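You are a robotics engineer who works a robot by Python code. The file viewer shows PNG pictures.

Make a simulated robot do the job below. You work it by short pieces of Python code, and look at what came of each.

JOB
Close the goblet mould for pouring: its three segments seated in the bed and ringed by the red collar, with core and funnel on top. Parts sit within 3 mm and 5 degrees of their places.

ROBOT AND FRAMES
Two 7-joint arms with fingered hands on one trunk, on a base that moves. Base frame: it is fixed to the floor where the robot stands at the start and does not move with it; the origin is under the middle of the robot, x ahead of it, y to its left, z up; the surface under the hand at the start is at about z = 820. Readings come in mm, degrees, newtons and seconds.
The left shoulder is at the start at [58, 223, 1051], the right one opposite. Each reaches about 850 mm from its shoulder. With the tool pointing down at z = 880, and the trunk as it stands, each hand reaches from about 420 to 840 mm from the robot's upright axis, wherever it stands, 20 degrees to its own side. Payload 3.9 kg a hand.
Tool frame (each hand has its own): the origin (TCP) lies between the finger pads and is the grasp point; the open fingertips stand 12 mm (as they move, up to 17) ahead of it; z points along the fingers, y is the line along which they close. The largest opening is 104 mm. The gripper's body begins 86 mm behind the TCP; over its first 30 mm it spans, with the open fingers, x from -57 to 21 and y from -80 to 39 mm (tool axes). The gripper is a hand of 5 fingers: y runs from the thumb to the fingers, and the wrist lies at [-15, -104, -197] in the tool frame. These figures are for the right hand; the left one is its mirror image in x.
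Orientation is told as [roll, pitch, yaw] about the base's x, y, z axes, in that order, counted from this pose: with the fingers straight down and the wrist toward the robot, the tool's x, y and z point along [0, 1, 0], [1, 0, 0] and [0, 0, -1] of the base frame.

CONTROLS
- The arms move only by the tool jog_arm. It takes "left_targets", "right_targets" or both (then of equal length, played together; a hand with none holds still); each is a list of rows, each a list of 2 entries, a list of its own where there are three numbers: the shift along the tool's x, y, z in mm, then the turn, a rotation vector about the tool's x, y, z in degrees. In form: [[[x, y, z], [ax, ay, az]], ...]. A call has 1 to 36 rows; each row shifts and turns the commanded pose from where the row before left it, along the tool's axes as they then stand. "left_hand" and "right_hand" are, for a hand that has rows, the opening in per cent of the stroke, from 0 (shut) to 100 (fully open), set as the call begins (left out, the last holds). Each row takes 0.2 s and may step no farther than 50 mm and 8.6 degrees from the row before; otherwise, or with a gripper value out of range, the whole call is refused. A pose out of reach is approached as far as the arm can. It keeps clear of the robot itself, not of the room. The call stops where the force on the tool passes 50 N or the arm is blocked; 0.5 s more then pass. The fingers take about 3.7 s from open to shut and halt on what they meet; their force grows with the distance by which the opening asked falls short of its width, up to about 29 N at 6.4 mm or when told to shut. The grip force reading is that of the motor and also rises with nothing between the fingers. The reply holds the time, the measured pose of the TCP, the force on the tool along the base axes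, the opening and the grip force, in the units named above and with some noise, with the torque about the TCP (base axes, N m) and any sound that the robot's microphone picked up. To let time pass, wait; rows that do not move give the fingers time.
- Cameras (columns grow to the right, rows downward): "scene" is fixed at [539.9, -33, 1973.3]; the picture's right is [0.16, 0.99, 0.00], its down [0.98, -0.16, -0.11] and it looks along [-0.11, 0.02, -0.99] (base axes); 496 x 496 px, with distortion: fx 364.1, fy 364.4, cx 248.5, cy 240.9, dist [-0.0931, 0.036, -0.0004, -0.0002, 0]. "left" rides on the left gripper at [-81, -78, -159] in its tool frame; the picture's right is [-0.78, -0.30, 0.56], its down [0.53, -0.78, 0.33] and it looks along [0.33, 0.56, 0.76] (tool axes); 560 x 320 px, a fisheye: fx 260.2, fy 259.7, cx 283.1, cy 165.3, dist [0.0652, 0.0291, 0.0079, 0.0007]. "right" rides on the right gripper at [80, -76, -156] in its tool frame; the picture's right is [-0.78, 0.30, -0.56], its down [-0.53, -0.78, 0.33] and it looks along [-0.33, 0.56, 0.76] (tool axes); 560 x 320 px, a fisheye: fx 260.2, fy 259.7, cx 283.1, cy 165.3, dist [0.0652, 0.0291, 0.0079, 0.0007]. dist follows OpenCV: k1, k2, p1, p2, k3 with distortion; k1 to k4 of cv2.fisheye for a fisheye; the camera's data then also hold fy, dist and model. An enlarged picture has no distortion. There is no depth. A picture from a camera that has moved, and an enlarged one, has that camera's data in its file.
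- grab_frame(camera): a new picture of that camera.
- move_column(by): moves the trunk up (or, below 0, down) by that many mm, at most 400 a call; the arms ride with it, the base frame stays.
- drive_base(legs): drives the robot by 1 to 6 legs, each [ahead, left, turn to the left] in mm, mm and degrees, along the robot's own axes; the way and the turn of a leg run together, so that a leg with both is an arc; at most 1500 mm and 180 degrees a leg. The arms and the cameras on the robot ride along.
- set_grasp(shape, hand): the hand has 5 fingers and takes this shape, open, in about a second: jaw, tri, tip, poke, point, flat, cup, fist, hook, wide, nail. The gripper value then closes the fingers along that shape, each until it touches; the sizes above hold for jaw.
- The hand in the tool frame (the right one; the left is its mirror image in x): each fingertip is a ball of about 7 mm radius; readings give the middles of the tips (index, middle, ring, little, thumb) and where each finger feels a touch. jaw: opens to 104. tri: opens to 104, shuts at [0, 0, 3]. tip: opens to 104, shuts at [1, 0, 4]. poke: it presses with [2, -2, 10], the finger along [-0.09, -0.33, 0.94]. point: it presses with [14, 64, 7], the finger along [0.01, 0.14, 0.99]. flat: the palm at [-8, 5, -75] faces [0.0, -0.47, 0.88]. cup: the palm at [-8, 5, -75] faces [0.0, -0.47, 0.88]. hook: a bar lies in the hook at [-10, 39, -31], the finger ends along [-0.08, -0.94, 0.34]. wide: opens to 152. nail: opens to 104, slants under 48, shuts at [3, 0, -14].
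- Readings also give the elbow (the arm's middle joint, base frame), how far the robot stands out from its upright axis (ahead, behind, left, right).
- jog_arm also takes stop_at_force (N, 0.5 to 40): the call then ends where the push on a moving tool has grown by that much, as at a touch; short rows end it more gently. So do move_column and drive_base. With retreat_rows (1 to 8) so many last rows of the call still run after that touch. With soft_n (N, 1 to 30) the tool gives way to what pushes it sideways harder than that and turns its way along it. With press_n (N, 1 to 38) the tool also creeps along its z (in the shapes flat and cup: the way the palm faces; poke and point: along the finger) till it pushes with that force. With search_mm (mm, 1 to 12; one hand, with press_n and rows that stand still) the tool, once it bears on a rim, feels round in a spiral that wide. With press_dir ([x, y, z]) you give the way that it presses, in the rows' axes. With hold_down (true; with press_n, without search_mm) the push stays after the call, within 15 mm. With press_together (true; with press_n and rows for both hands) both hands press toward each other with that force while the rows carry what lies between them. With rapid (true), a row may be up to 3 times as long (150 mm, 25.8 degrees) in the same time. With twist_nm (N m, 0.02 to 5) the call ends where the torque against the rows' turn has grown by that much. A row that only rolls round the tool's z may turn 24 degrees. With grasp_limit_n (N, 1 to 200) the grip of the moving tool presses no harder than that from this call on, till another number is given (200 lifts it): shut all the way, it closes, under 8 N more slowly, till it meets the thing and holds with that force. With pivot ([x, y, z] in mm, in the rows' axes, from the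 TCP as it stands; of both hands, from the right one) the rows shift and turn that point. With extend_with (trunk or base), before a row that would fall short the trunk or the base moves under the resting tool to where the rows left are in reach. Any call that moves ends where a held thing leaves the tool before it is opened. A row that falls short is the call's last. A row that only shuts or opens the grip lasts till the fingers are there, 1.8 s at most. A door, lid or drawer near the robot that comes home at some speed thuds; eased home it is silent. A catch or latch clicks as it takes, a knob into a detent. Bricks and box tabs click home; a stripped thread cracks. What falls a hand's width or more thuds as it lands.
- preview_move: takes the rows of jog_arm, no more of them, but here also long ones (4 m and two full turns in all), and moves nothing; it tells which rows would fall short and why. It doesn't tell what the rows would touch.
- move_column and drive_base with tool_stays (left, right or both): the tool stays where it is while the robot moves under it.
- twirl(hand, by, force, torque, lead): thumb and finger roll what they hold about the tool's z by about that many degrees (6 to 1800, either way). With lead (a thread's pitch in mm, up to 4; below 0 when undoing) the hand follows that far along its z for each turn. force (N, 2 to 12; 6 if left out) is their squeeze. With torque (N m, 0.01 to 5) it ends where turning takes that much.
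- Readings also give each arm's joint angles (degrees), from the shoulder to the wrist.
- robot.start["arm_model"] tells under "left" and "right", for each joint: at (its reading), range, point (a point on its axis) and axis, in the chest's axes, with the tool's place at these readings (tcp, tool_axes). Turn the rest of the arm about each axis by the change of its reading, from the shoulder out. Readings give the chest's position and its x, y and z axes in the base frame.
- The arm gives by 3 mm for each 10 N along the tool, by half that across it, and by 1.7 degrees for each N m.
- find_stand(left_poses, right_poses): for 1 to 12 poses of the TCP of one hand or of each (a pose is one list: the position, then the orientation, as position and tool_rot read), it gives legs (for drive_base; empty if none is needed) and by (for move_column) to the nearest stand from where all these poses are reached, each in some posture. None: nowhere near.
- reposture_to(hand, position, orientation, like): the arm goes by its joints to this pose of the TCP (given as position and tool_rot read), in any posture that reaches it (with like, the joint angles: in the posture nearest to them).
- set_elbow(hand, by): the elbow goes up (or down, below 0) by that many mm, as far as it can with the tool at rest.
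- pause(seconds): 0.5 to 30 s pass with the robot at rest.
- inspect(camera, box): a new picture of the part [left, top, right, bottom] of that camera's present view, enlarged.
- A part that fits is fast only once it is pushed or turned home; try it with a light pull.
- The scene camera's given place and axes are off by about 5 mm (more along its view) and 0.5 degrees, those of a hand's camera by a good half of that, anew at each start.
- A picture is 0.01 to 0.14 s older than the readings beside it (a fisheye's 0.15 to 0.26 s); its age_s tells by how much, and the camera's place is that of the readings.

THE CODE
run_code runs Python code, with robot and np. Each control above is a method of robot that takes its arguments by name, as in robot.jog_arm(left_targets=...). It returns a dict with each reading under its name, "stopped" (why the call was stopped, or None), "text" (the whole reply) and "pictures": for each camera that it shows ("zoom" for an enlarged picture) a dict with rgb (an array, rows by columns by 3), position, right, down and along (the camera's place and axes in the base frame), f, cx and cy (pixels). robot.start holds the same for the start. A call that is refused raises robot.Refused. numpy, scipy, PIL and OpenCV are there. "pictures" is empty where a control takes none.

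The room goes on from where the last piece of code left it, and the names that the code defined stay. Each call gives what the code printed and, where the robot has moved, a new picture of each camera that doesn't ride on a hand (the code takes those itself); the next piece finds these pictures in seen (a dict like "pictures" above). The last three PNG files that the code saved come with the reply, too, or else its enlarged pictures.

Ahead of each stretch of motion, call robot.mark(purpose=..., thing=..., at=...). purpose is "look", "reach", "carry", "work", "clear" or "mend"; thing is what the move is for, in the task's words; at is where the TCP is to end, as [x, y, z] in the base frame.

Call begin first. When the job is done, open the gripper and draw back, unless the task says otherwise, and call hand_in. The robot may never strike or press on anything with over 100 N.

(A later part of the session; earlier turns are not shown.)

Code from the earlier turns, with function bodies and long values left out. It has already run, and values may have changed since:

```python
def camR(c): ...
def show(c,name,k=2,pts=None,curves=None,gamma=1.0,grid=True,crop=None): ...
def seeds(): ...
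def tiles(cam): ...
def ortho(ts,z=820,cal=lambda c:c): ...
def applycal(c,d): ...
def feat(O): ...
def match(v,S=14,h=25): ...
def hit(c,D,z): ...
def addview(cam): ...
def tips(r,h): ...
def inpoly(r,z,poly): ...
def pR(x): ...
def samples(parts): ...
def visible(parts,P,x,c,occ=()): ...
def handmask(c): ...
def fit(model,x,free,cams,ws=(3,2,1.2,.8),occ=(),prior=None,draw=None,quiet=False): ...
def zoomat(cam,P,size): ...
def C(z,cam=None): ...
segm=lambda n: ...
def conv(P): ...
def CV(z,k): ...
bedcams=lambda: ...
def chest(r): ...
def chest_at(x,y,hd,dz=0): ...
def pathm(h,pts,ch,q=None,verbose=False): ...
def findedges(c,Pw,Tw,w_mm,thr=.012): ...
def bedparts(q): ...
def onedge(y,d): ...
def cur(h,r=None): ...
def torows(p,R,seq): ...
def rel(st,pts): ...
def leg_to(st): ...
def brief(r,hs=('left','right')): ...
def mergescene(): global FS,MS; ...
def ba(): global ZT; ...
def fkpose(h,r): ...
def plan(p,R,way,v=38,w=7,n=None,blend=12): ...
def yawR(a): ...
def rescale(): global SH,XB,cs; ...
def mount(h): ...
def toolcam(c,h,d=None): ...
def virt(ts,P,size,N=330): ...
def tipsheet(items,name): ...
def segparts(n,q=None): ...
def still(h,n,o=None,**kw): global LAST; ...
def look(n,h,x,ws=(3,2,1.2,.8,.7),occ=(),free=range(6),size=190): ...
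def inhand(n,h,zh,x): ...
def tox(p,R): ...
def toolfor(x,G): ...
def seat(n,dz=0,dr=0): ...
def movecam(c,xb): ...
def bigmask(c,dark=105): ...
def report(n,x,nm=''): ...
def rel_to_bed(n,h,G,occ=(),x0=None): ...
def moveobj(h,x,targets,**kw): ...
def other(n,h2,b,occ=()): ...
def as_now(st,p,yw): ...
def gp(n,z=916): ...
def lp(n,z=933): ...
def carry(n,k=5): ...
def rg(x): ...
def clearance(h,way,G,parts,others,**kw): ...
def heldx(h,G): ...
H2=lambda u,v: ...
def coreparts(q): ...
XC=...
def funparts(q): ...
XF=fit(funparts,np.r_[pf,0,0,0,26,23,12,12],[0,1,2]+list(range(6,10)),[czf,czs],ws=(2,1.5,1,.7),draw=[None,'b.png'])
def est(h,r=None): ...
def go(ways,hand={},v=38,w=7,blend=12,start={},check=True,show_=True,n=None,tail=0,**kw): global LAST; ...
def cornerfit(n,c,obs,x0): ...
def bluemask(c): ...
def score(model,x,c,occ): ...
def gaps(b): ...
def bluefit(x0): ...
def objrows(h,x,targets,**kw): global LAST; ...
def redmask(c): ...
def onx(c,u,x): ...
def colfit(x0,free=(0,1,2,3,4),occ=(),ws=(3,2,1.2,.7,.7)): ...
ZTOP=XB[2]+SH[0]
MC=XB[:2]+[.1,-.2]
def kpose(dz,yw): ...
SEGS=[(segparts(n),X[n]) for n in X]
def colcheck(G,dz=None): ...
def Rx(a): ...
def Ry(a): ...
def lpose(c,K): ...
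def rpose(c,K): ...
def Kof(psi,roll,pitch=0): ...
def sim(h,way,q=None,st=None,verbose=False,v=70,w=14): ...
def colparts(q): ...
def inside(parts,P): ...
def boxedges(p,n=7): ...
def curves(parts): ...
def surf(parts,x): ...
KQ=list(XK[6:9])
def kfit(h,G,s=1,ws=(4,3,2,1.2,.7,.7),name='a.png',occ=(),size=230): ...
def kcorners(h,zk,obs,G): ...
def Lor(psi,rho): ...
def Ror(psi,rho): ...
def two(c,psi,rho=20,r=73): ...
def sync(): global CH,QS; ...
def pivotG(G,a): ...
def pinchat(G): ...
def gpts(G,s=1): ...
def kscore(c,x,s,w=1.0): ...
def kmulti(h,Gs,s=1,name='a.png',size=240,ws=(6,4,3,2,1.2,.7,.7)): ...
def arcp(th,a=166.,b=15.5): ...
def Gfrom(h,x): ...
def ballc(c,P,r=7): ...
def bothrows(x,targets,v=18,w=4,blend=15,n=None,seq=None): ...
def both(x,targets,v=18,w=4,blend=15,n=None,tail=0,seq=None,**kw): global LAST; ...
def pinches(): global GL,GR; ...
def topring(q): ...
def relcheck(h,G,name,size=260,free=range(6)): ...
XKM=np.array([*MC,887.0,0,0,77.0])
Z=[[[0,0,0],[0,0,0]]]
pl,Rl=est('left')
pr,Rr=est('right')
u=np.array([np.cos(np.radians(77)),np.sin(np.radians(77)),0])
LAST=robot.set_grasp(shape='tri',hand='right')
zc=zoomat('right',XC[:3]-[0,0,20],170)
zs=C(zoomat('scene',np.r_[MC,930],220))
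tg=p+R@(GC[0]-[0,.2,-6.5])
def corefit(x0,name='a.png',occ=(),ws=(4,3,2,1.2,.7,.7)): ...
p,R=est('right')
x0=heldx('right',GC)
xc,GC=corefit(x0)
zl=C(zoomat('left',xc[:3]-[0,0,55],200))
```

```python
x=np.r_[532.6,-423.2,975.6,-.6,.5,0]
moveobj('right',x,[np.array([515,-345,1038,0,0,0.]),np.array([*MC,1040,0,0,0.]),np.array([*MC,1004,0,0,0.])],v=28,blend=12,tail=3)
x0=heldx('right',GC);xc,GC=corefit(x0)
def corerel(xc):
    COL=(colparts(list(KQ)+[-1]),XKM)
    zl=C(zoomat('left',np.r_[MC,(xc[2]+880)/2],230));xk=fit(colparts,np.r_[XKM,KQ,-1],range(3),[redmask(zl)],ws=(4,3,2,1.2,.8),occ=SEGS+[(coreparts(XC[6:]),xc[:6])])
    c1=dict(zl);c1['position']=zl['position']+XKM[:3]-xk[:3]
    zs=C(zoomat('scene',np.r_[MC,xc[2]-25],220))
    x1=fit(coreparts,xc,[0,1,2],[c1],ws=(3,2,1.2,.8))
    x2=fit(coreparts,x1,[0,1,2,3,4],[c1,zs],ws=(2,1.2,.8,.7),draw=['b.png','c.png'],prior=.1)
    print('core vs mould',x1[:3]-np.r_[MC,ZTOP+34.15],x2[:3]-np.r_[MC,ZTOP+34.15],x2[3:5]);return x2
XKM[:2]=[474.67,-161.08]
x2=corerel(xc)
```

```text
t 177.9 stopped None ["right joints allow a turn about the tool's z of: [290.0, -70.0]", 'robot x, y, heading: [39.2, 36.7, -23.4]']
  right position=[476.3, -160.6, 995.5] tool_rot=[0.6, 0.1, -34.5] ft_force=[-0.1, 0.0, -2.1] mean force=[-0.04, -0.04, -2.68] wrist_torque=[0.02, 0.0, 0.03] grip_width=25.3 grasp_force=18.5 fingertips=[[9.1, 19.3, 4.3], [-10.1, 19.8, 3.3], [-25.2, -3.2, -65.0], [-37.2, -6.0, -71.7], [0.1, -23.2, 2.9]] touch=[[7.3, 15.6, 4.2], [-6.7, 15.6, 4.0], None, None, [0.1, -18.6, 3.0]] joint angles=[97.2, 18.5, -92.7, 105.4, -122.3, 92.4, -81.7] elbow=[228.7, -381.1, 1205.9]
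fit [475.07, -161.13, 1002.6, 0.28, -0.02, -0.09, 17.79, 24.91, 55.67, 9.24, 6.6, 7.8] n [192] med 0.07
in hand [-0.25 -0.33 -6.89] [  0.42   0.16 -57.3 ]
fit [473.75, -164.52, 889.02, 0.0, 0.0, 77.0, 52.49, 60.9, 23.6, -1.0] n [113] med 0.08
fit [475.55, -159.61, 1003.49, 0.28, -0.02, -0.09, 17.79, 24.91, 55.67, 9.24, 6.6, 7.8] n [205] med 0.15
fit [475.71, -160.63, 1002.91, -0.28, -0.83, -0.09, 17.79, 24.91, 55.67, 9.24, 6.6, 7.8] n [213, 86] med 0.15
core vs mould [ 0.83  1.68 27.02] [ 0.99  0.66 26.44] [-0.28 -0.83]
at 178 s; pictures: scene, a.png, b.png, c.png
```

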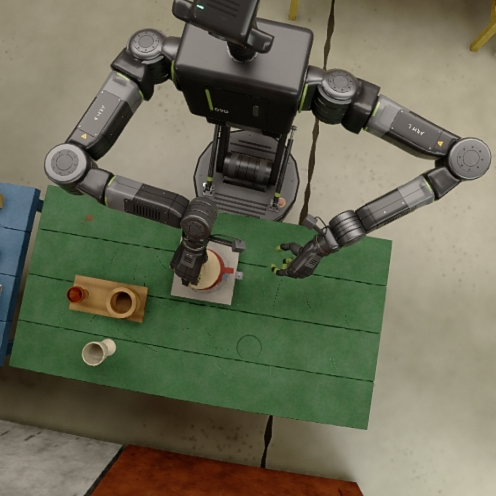

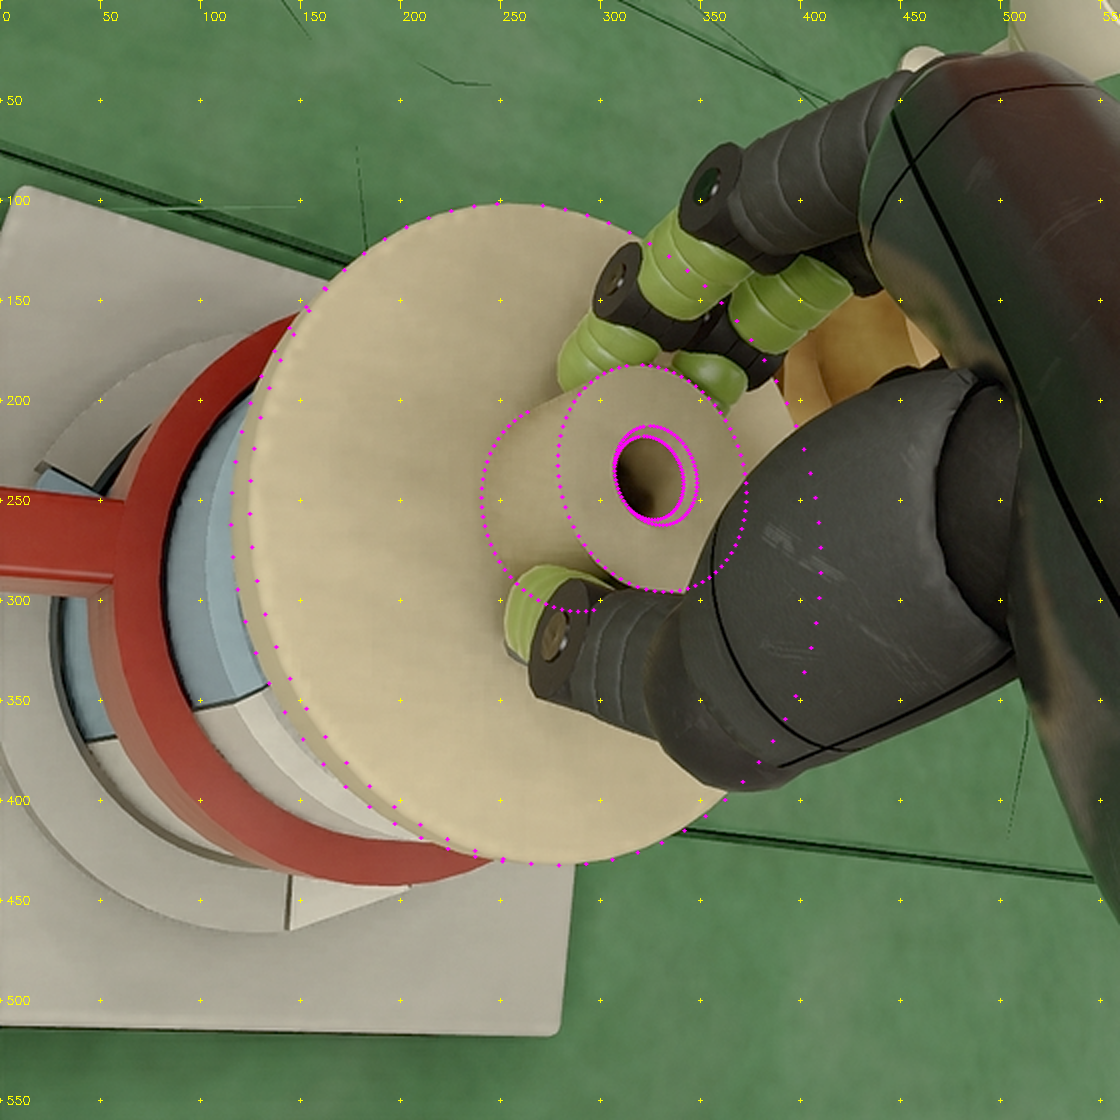

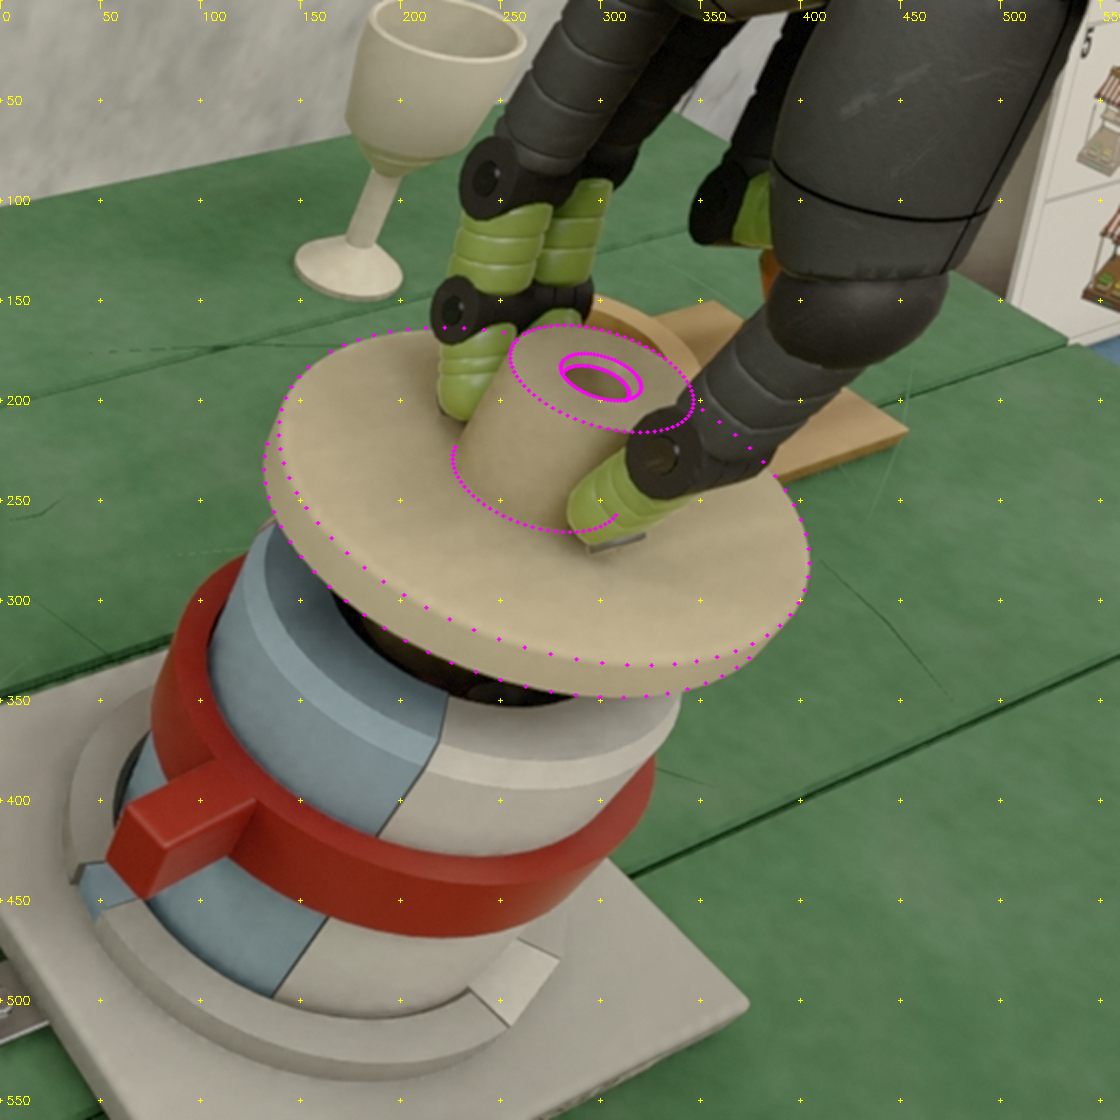

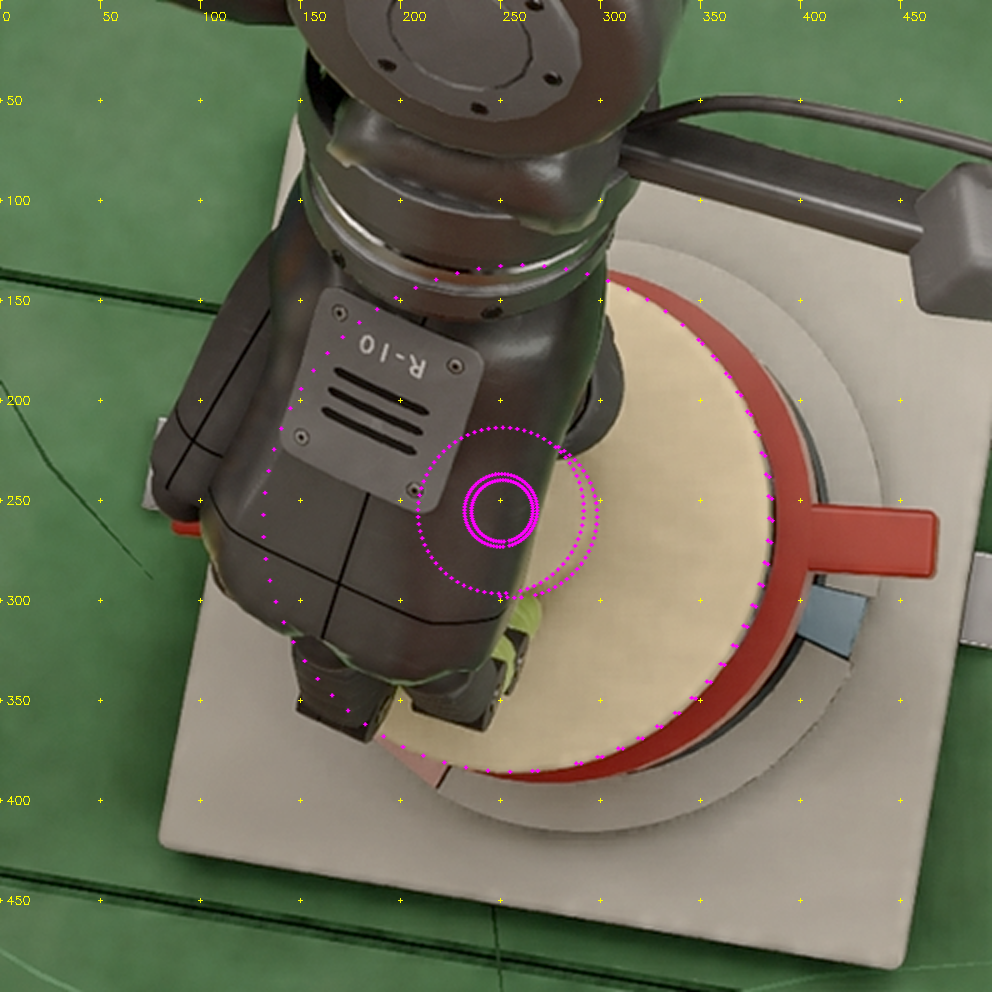

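```python
x=np.r_[475.6,-160.7,1002.8,0,-.3,0]
c0=np.array([474.62,-161.15])
zs_=[1001,997.5,993,988.5,984.5,981.5,979.5,978.2,977,975.8,974.6,973.4]
objrows('right',x,[np.r_[c0+(x[:2]-c0)*max(0,1-(i+1)/3),z_,0,-.3*max(0,1-(i+1)/3),0] for i,z_ in enumerate(zs_)],stop_at_force=5)
x0=heldx('right',GC);xc,GC=corefit(x0);x2=corerel(xc)
```

```text
t 181.1 stopped stopped in row 12 (right hand): the force on the tool changed by as much as was asked; the commanded pose now lies on the row's line, as far along as the tool got ["right joints allow a turn about the tool's z of: [290.0, -70.0]", 'robot x, y, heading: [39.2, 36.7, -23.4]', "stopped in row 12 (right hand): the force on the tool changed by as much as was asked; the commanded pose now lies on the row's line, as far along as the tool got"]
  right position=[476.6, -162.3, 969.0] tool_rot=[0.6, 0.1, -34.5] ft_force=[-0.5, -0.1, -0.4] wrist_torque=[0.0, -0.02, -0.02] grip_width=25.1 grasp_force=17.8 fingertips=[[9.1, 19.3, 4.3], [-8.0, 22.1, 4.6], [-25.2, -3.2, -65.0], [-37.2, -6.0, -71.7], [-1.0, -22.7, 3.4]] touch=[[6.0, 14.8, 4.8], [-6.3, 17.3, 4.9], None, None, [-1.2, -17.7, 2.9]] joint angles=[94.8, 18.5, -94.9, 105.5, -125.2, 90.8, -80.3] elbow=[227.3, -379.4, 1188.9]
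fit [476.05, -162.99, 976.04, 0.06, 0.3, -0.09, 17.79, 24.91, 55.67, 9.24, 6.6, 7.8] n [222] med 0.07
in hand [-0.52 -0.31 -7.04] [  0.76   0.28 -57.29]
fit [473.86, -164.51, 889.17, 0.0, 0.0, 77.0, 52.49, 60.9, 23.6, -1.0] n [112] med 0.07
fit [474.76, -160.74, 976.88, 0.06, 0.3, -0.09, 17.79, 24.91, 55.67, 9.24, 6.6, 7.8] n [222] med 0.14
fit [474.89, -161.98, 976.05, -0.64, -0.27, -0.09, 17.79, 24.91, 55.67, 9.24, 6.6, 7.8] n [229, 90] med 0.14
core vs mould [0.03 0.55 0.41] [ 0.17 -0.7  -0.42] [-0.64 -0.27]
at 181 s; pictures: scene, a.png, b.png, c.png
```

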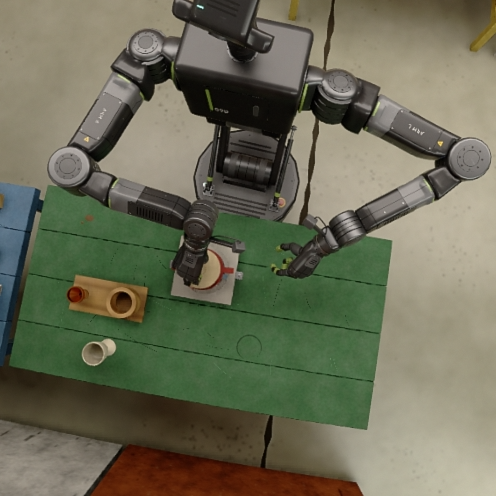

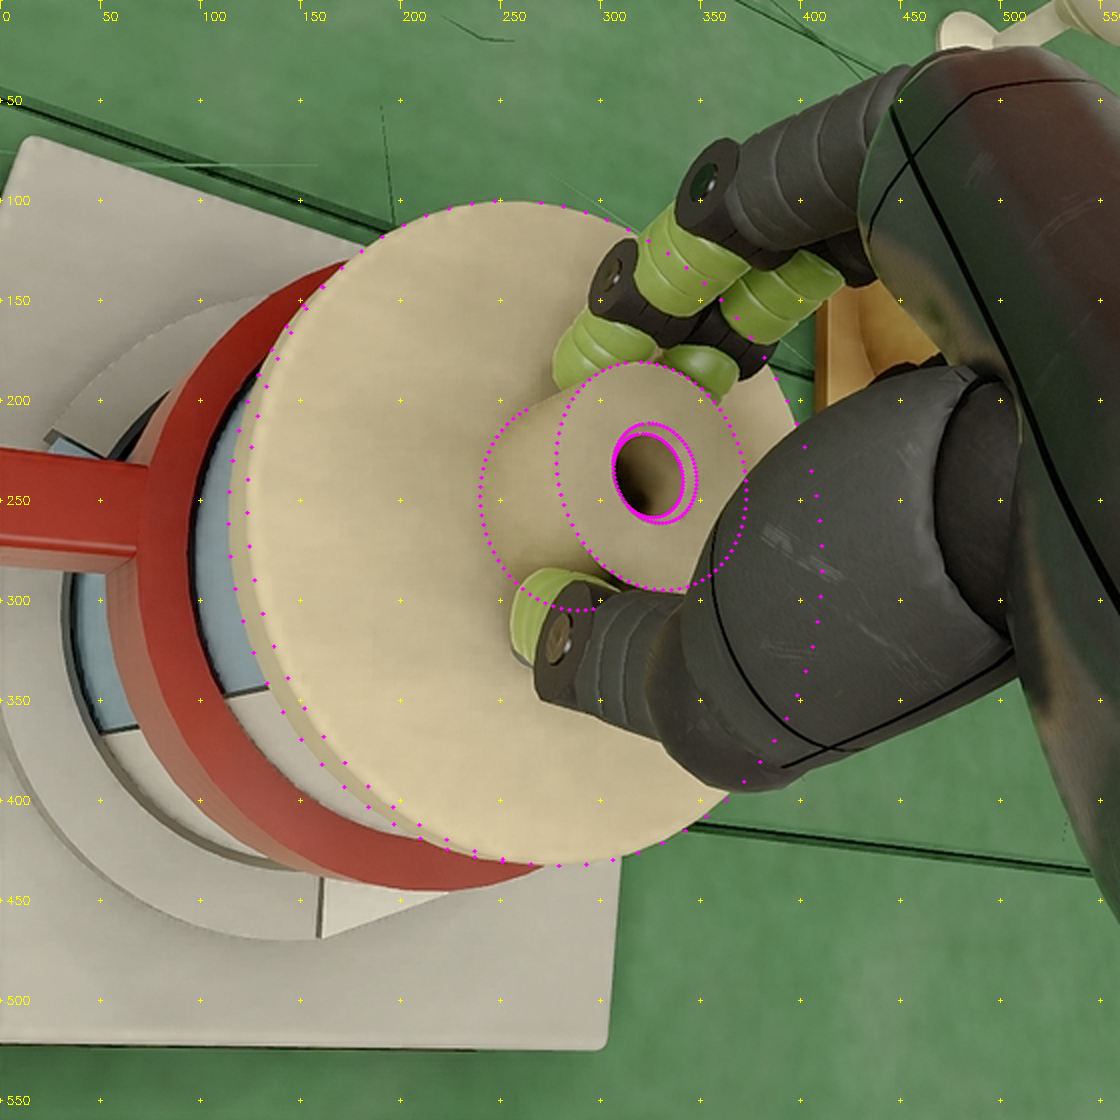

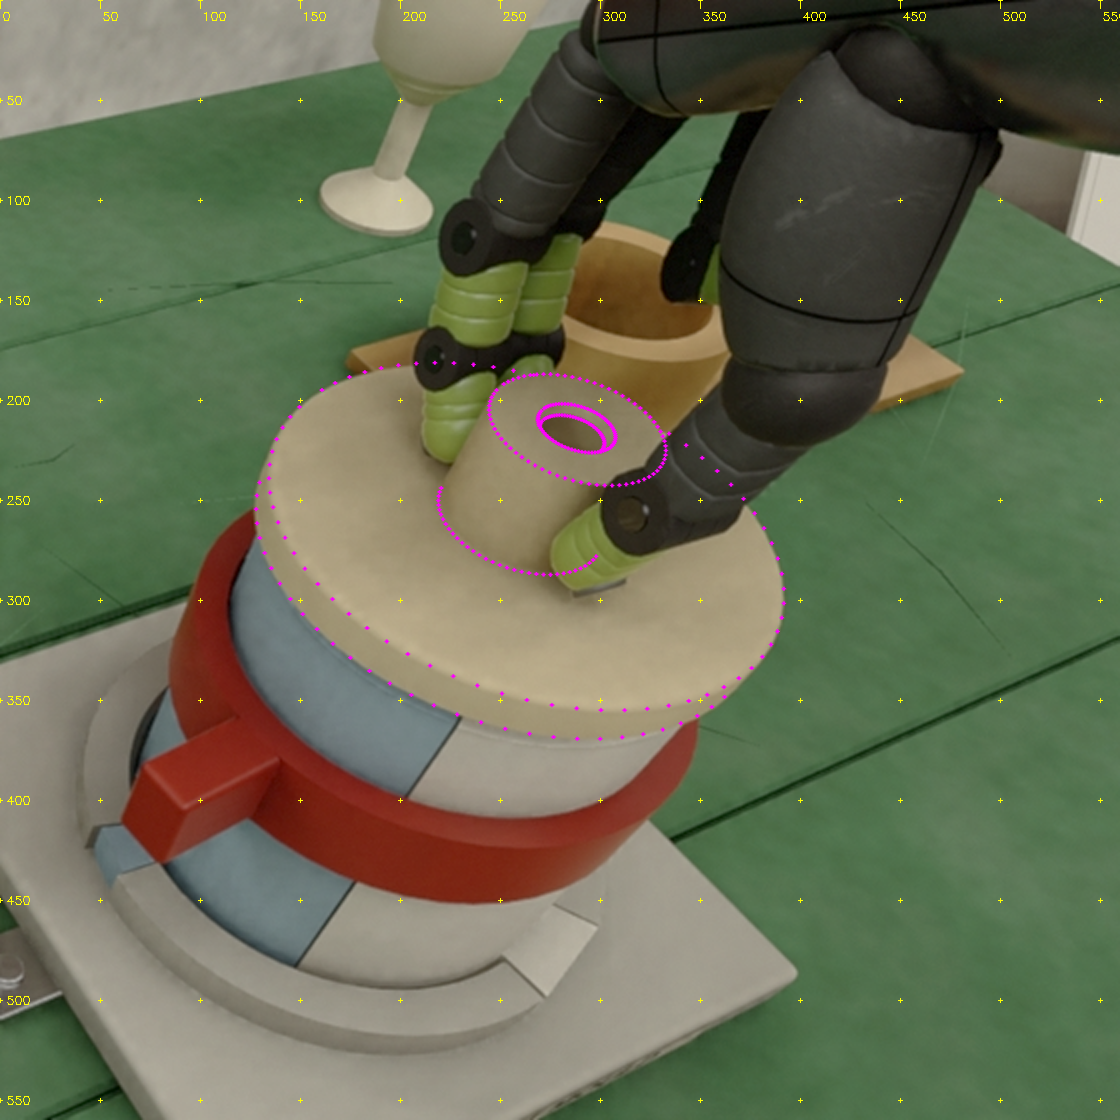

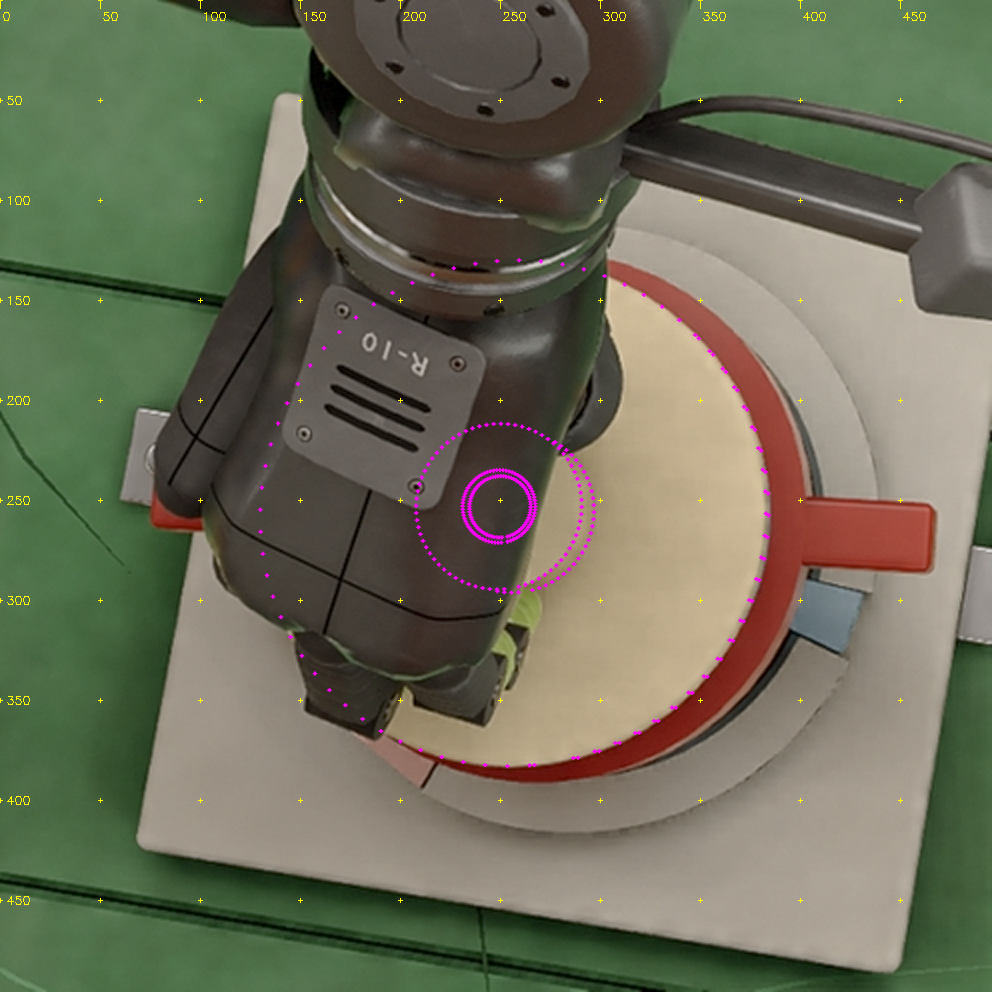

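```python
p,R=est('right');sync()
way=[(p+[0,0,38],R),(np.array([480,-260,1010.]),yawR(-38)),(np.array([486,-530,965.]),yawR(-48)),(np.array([487,-555.5,935.]),yawR(-48)),(np.array([487,-555.5,916.]),yawR(-48))]
print(sim('right',way))
robot.mark(purpose='clear',thing='core',at=(p+[0,0,38]).tolist())
still('right',2,72)
assert LAST['right_grip_width']>50
robot.mark(purpose='reach',thing='funnel',at=[487,-555.5,886])
go({'right':way},v=38,blend=10,tail=3)
def funfit(x0,name='a.png',occ=(),ws=(4,3,2,1.2,.7,.7),free=(0,1,2,3,4),size=110):
    zc=zoomat('right',x0[:3]-[0,0,15],size);xc=fit(funparts,np.r_[x0[:6],XF[6:]],free,[C(zc)],ws=ws,draw=[name],occ=occ,prior=.1)
    c=C(zc);tc=toolcam(zc,'right');Rw=camR(c)@camR(tc).T;G=(Rw.T@(xc[:3]-c['position'])+tc['position'],Rw.T@pR(xc));print('in hand',G[0],G[1][:,2]*57.3);return xc,G
xf,GF=funfit(XF,free=(0,1,2))
zs=C(zoomat('scene',np.r_[MC,950],220));XCM=fit(coreparts,np.r_[x2[:2],976.4,0,0,0,XC[6:]],[0,1],[zs],ws=(2,1.2,.8),draw=['c.png'])
zl=C(zoomat('left',XF[:3]-[0,0,15],130));show(zl,'b.png',gamma=.8)
```

```text
(35, array([  89.71,   45.47,  -98.42,   69.22, -119.95,   57.83, -119.44]))
t 183.2 stopped None ["right joints allow a turn about the tool's z of: [290.0, -70.0]", 'robot x, y, heading: [39.2, 36.7, -23.4]']
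  right position=[475.6, -162.1, 968.8] tool_rot=[0.6, 0.1, -34.5] ft_force=[-0.4, -0.8, -0.9] mean force=[0.16, 0.09, -0.07] wrist_torque=[0.01, -0.04, 0.01] grip_width=75.7 grasp_force=0.1 fingertips=[[9.4, 44.3, 4.3], [-8.9, 45.2, 4.5], [-25.0, -6.3, -55.1], [-36.2, -8.0, -61.8], [0.1, -46.1, 2.7]] joint angles=[94.8, 18.6, -94.9, 105.8, -125.2, 90.8, -80.2] elbow=[227.5, -378.9, 1192.0]
t 187.4 stopped None ["right joints allow a turn about the tool's z of: [70.0, -30.0]", 'robot x, y, heading: [39.2, 36.7, -23.4]']
  right position=[485.2, -554.4, 915.9] tool_rot=[0.1, 0.3, -48.1] ft_force=[0.0, -0.7, -0.5] mean force=[0.15, -0.25, -0.08] wrist_torque=[0.01, -0.02, 0.0] grip_width=75.7 grasp_force=0.1 fingertips=[[9.4, 44.3, 4.3], [-8.9, 45.2, 4.5], [-25.0, -6.3, -55.1], [-36.2, -8.0, -61.8], [0.1, -46.1, 2.7]] joint angles=[87.8, 46.0, -94.6, 70.6, -122.0, 60.1, -119.5] elbow=[103.3, -474.7, 1156.3]
fit [487.22, -555.37, 887.77, 0.0, 0.0, 0.0, 25.92, 22.85, 12.07, 11.83] n [171] med 0.02
in hand [ 0.59  2.24 29.49] [  0.03  -0.22 -57.3 ]
fit [474.26, -162.24, 976.4, 0.0, 0.0, 0.0, 17.79, 24.91, 55.67, 9.24, 6.6, 7.8] n [297] med 0.15
at 187 s; pictures: scene, a.png, c.png, b.png
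```

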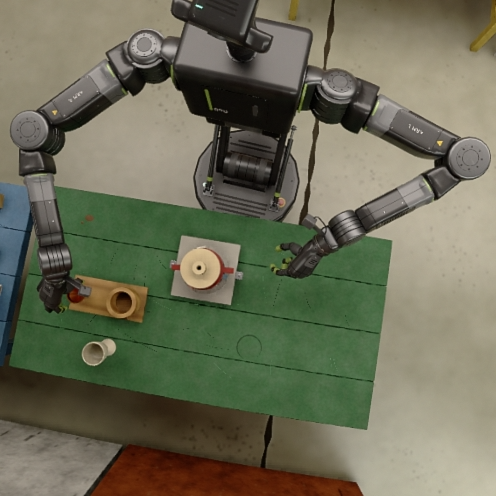

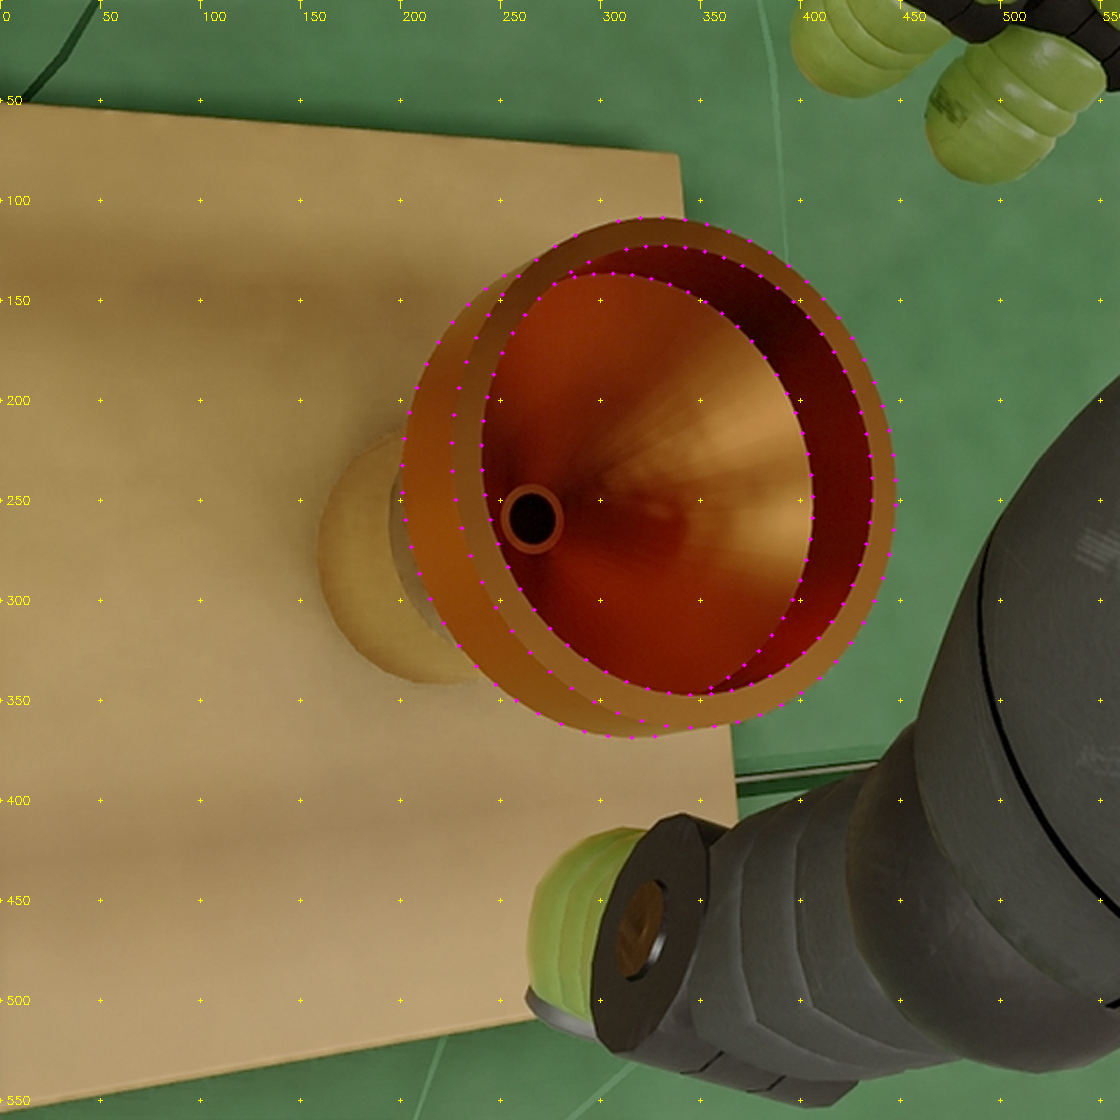

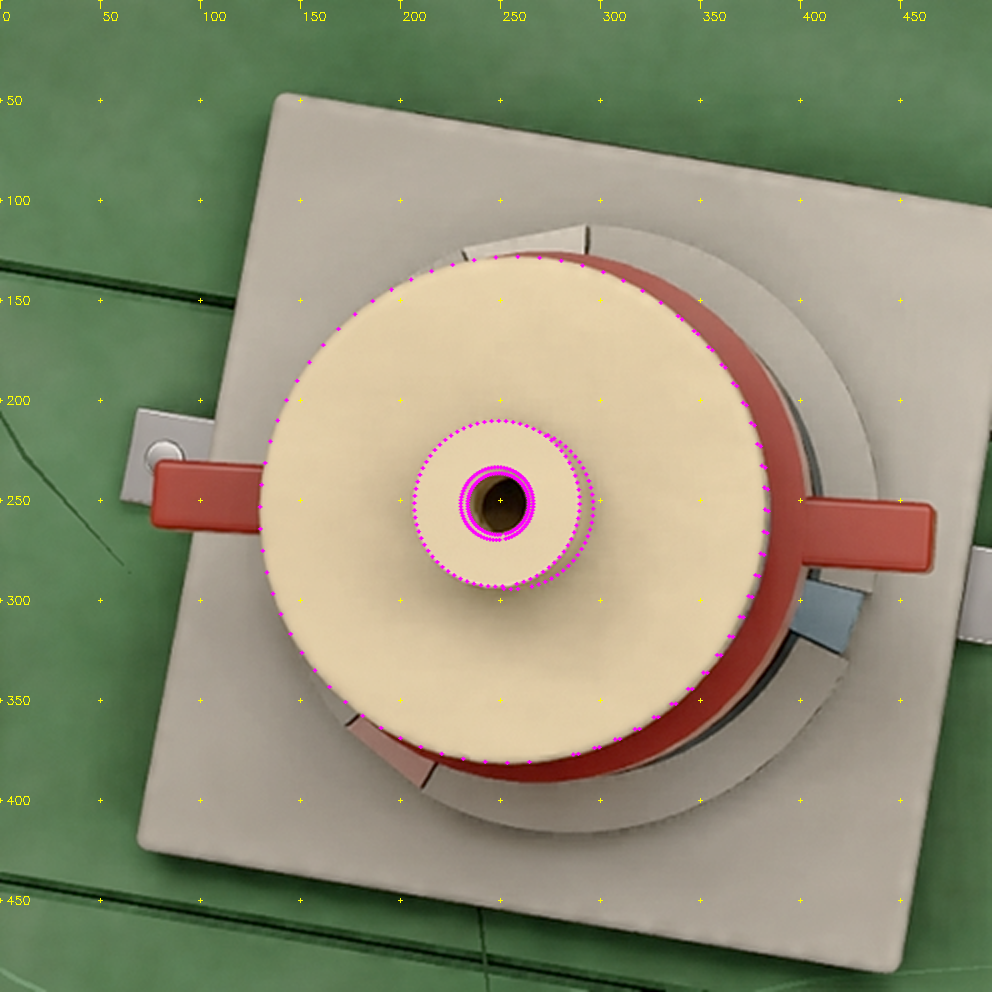

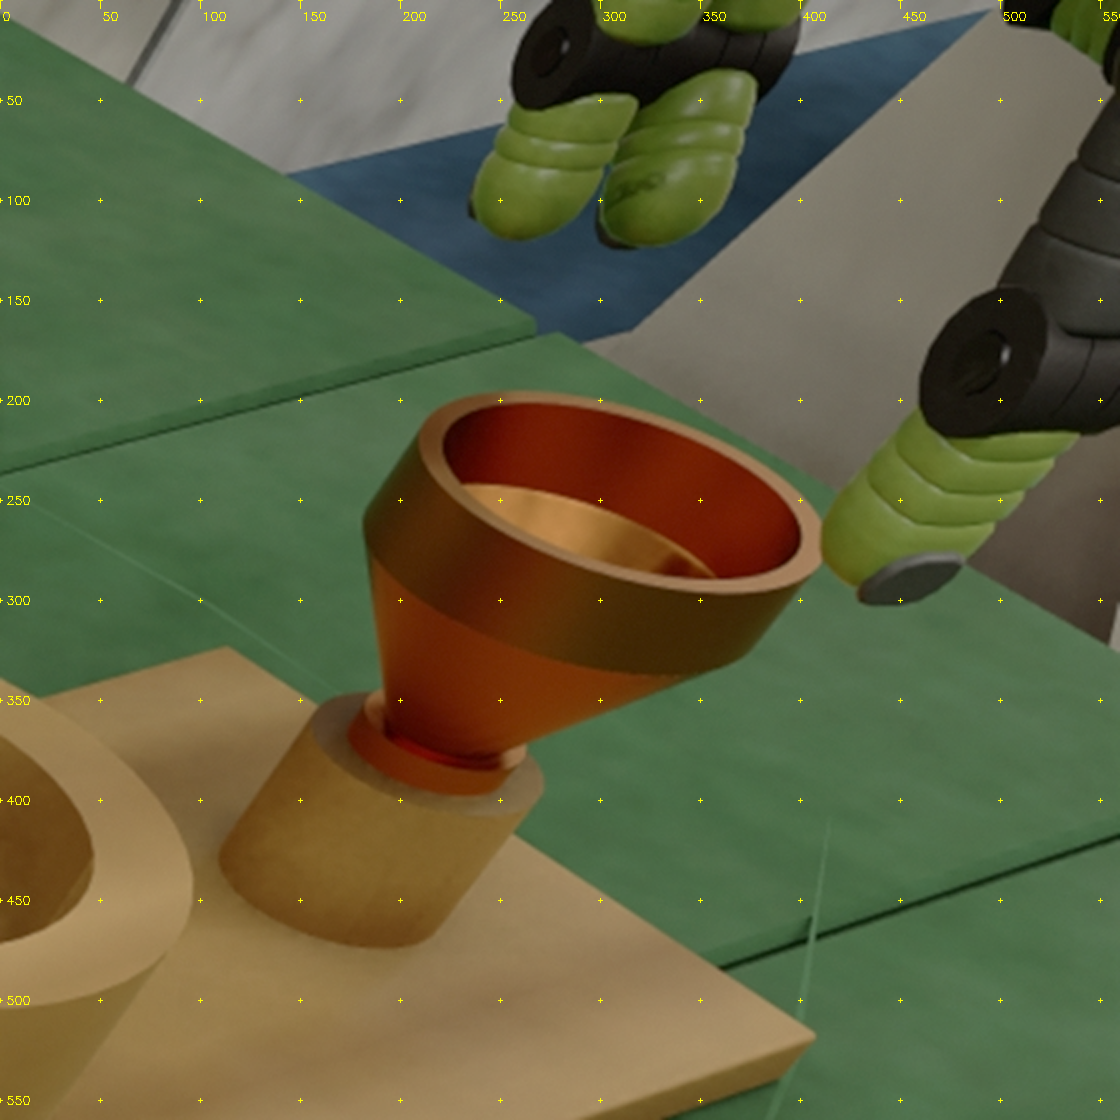

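```python
p,R=est('right');tg=p+R@(GF[0]-[0,-.5,0.2])
go({'right':[(tg,R)]},v=13,stop_at_force=5,tail=1)
xf,GF=funfit(xf,free=(0,1,2),name='c.png')
if not LAST['stopped'] and np.abs(GF[0]-[0,-.5,.2]).max()<2.0:
    still('right',4,0,grasp_limit_n=11)
    xf,GF=funfit(xf)
zl=C(zoomat('left',XF[:3]-[0,0,15],130));show(zl,'b.png',gamma=.8)
```

```text
t 189.3 stopped None ["right joints allow a turn about the tool's z of: [70.0, -30.0]", 'robot x, y, heading: [39.2, 36.7, -23.4]']
  right position=[488.5, -556.6, 885.7] tool_rot=[0.1, 0.3, -48.1] ft_force=[-0.2, 0.4, 0.3] wrist_torque=[0.05, 0.04, -0.01] grip_width=75.7 grasp_force=0.1 fingertips=[[9.4, 44.3, 4.3], [-8.9, 45.2, 4.5], [-25.0, -6.3, -55.1], [-36.2, -8.0, -61.8], [0.1, -46.1, 2.7]] joint angles=[84.9, 44.6, -95.1, 67.8, -123.3, 56.8, -118.6] elbow=[109.1, -471.6, 1144.0]
fit [486.96, -557.43, 885.38, 0.0, 0.0, 0.0, 25.92, 22.85, 12.07, 11.83] n [138] med 0.02
in hand [-1.16 -0.04  0.63] [ -0.03  -0.17 -57.3 ]
t 191.9 stopped None ["right joints allow a turn about the tool's z of: [70.0, -30.0]", 'robot x, y, heading: [39.2, 36.7, -23.4]']
  right position=[488.6, -556.6, 885.5] tool_rot=[0.1, 0.3, -48.1] ft_force=[0.0, -0.3, -0.8] mean force=[0.01, -0.1, 0.22] wrist_torque=[-0.02, 0.0, 0.01] grip_width=43.0 grasp_force=11.0 fingertips=[[8.5, 27.2, 4.0], [-8.7, 27.6, 3.9], [-25.5, -6.8, -62.3], [-35.9, -6.6, -69.2], [-0.5, -32.5, 3.4]] touch=[[7.6, 22.0, 4.1], [-8.1, 23.0, 3.6], None, None, [-1.0, -27.0, 2.5]] joint angles=[84.8, 44.6, -95.1, 67.8, -123.3, 56.8, -118.6] elbow=[109.1, -471.6, 1144.0]
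fit [485.84, -556.71, 886.19, 0.48, -0.48, 0.0, 25.92, 22.85, 12.07, 11.83] n [107] med 0.02
in hand [-1.53 -1.46 -0.27] [ -0.71  -0.13 -57.3 ]
at 192 s; pictures: scene, c.png, a.png, b.png
```

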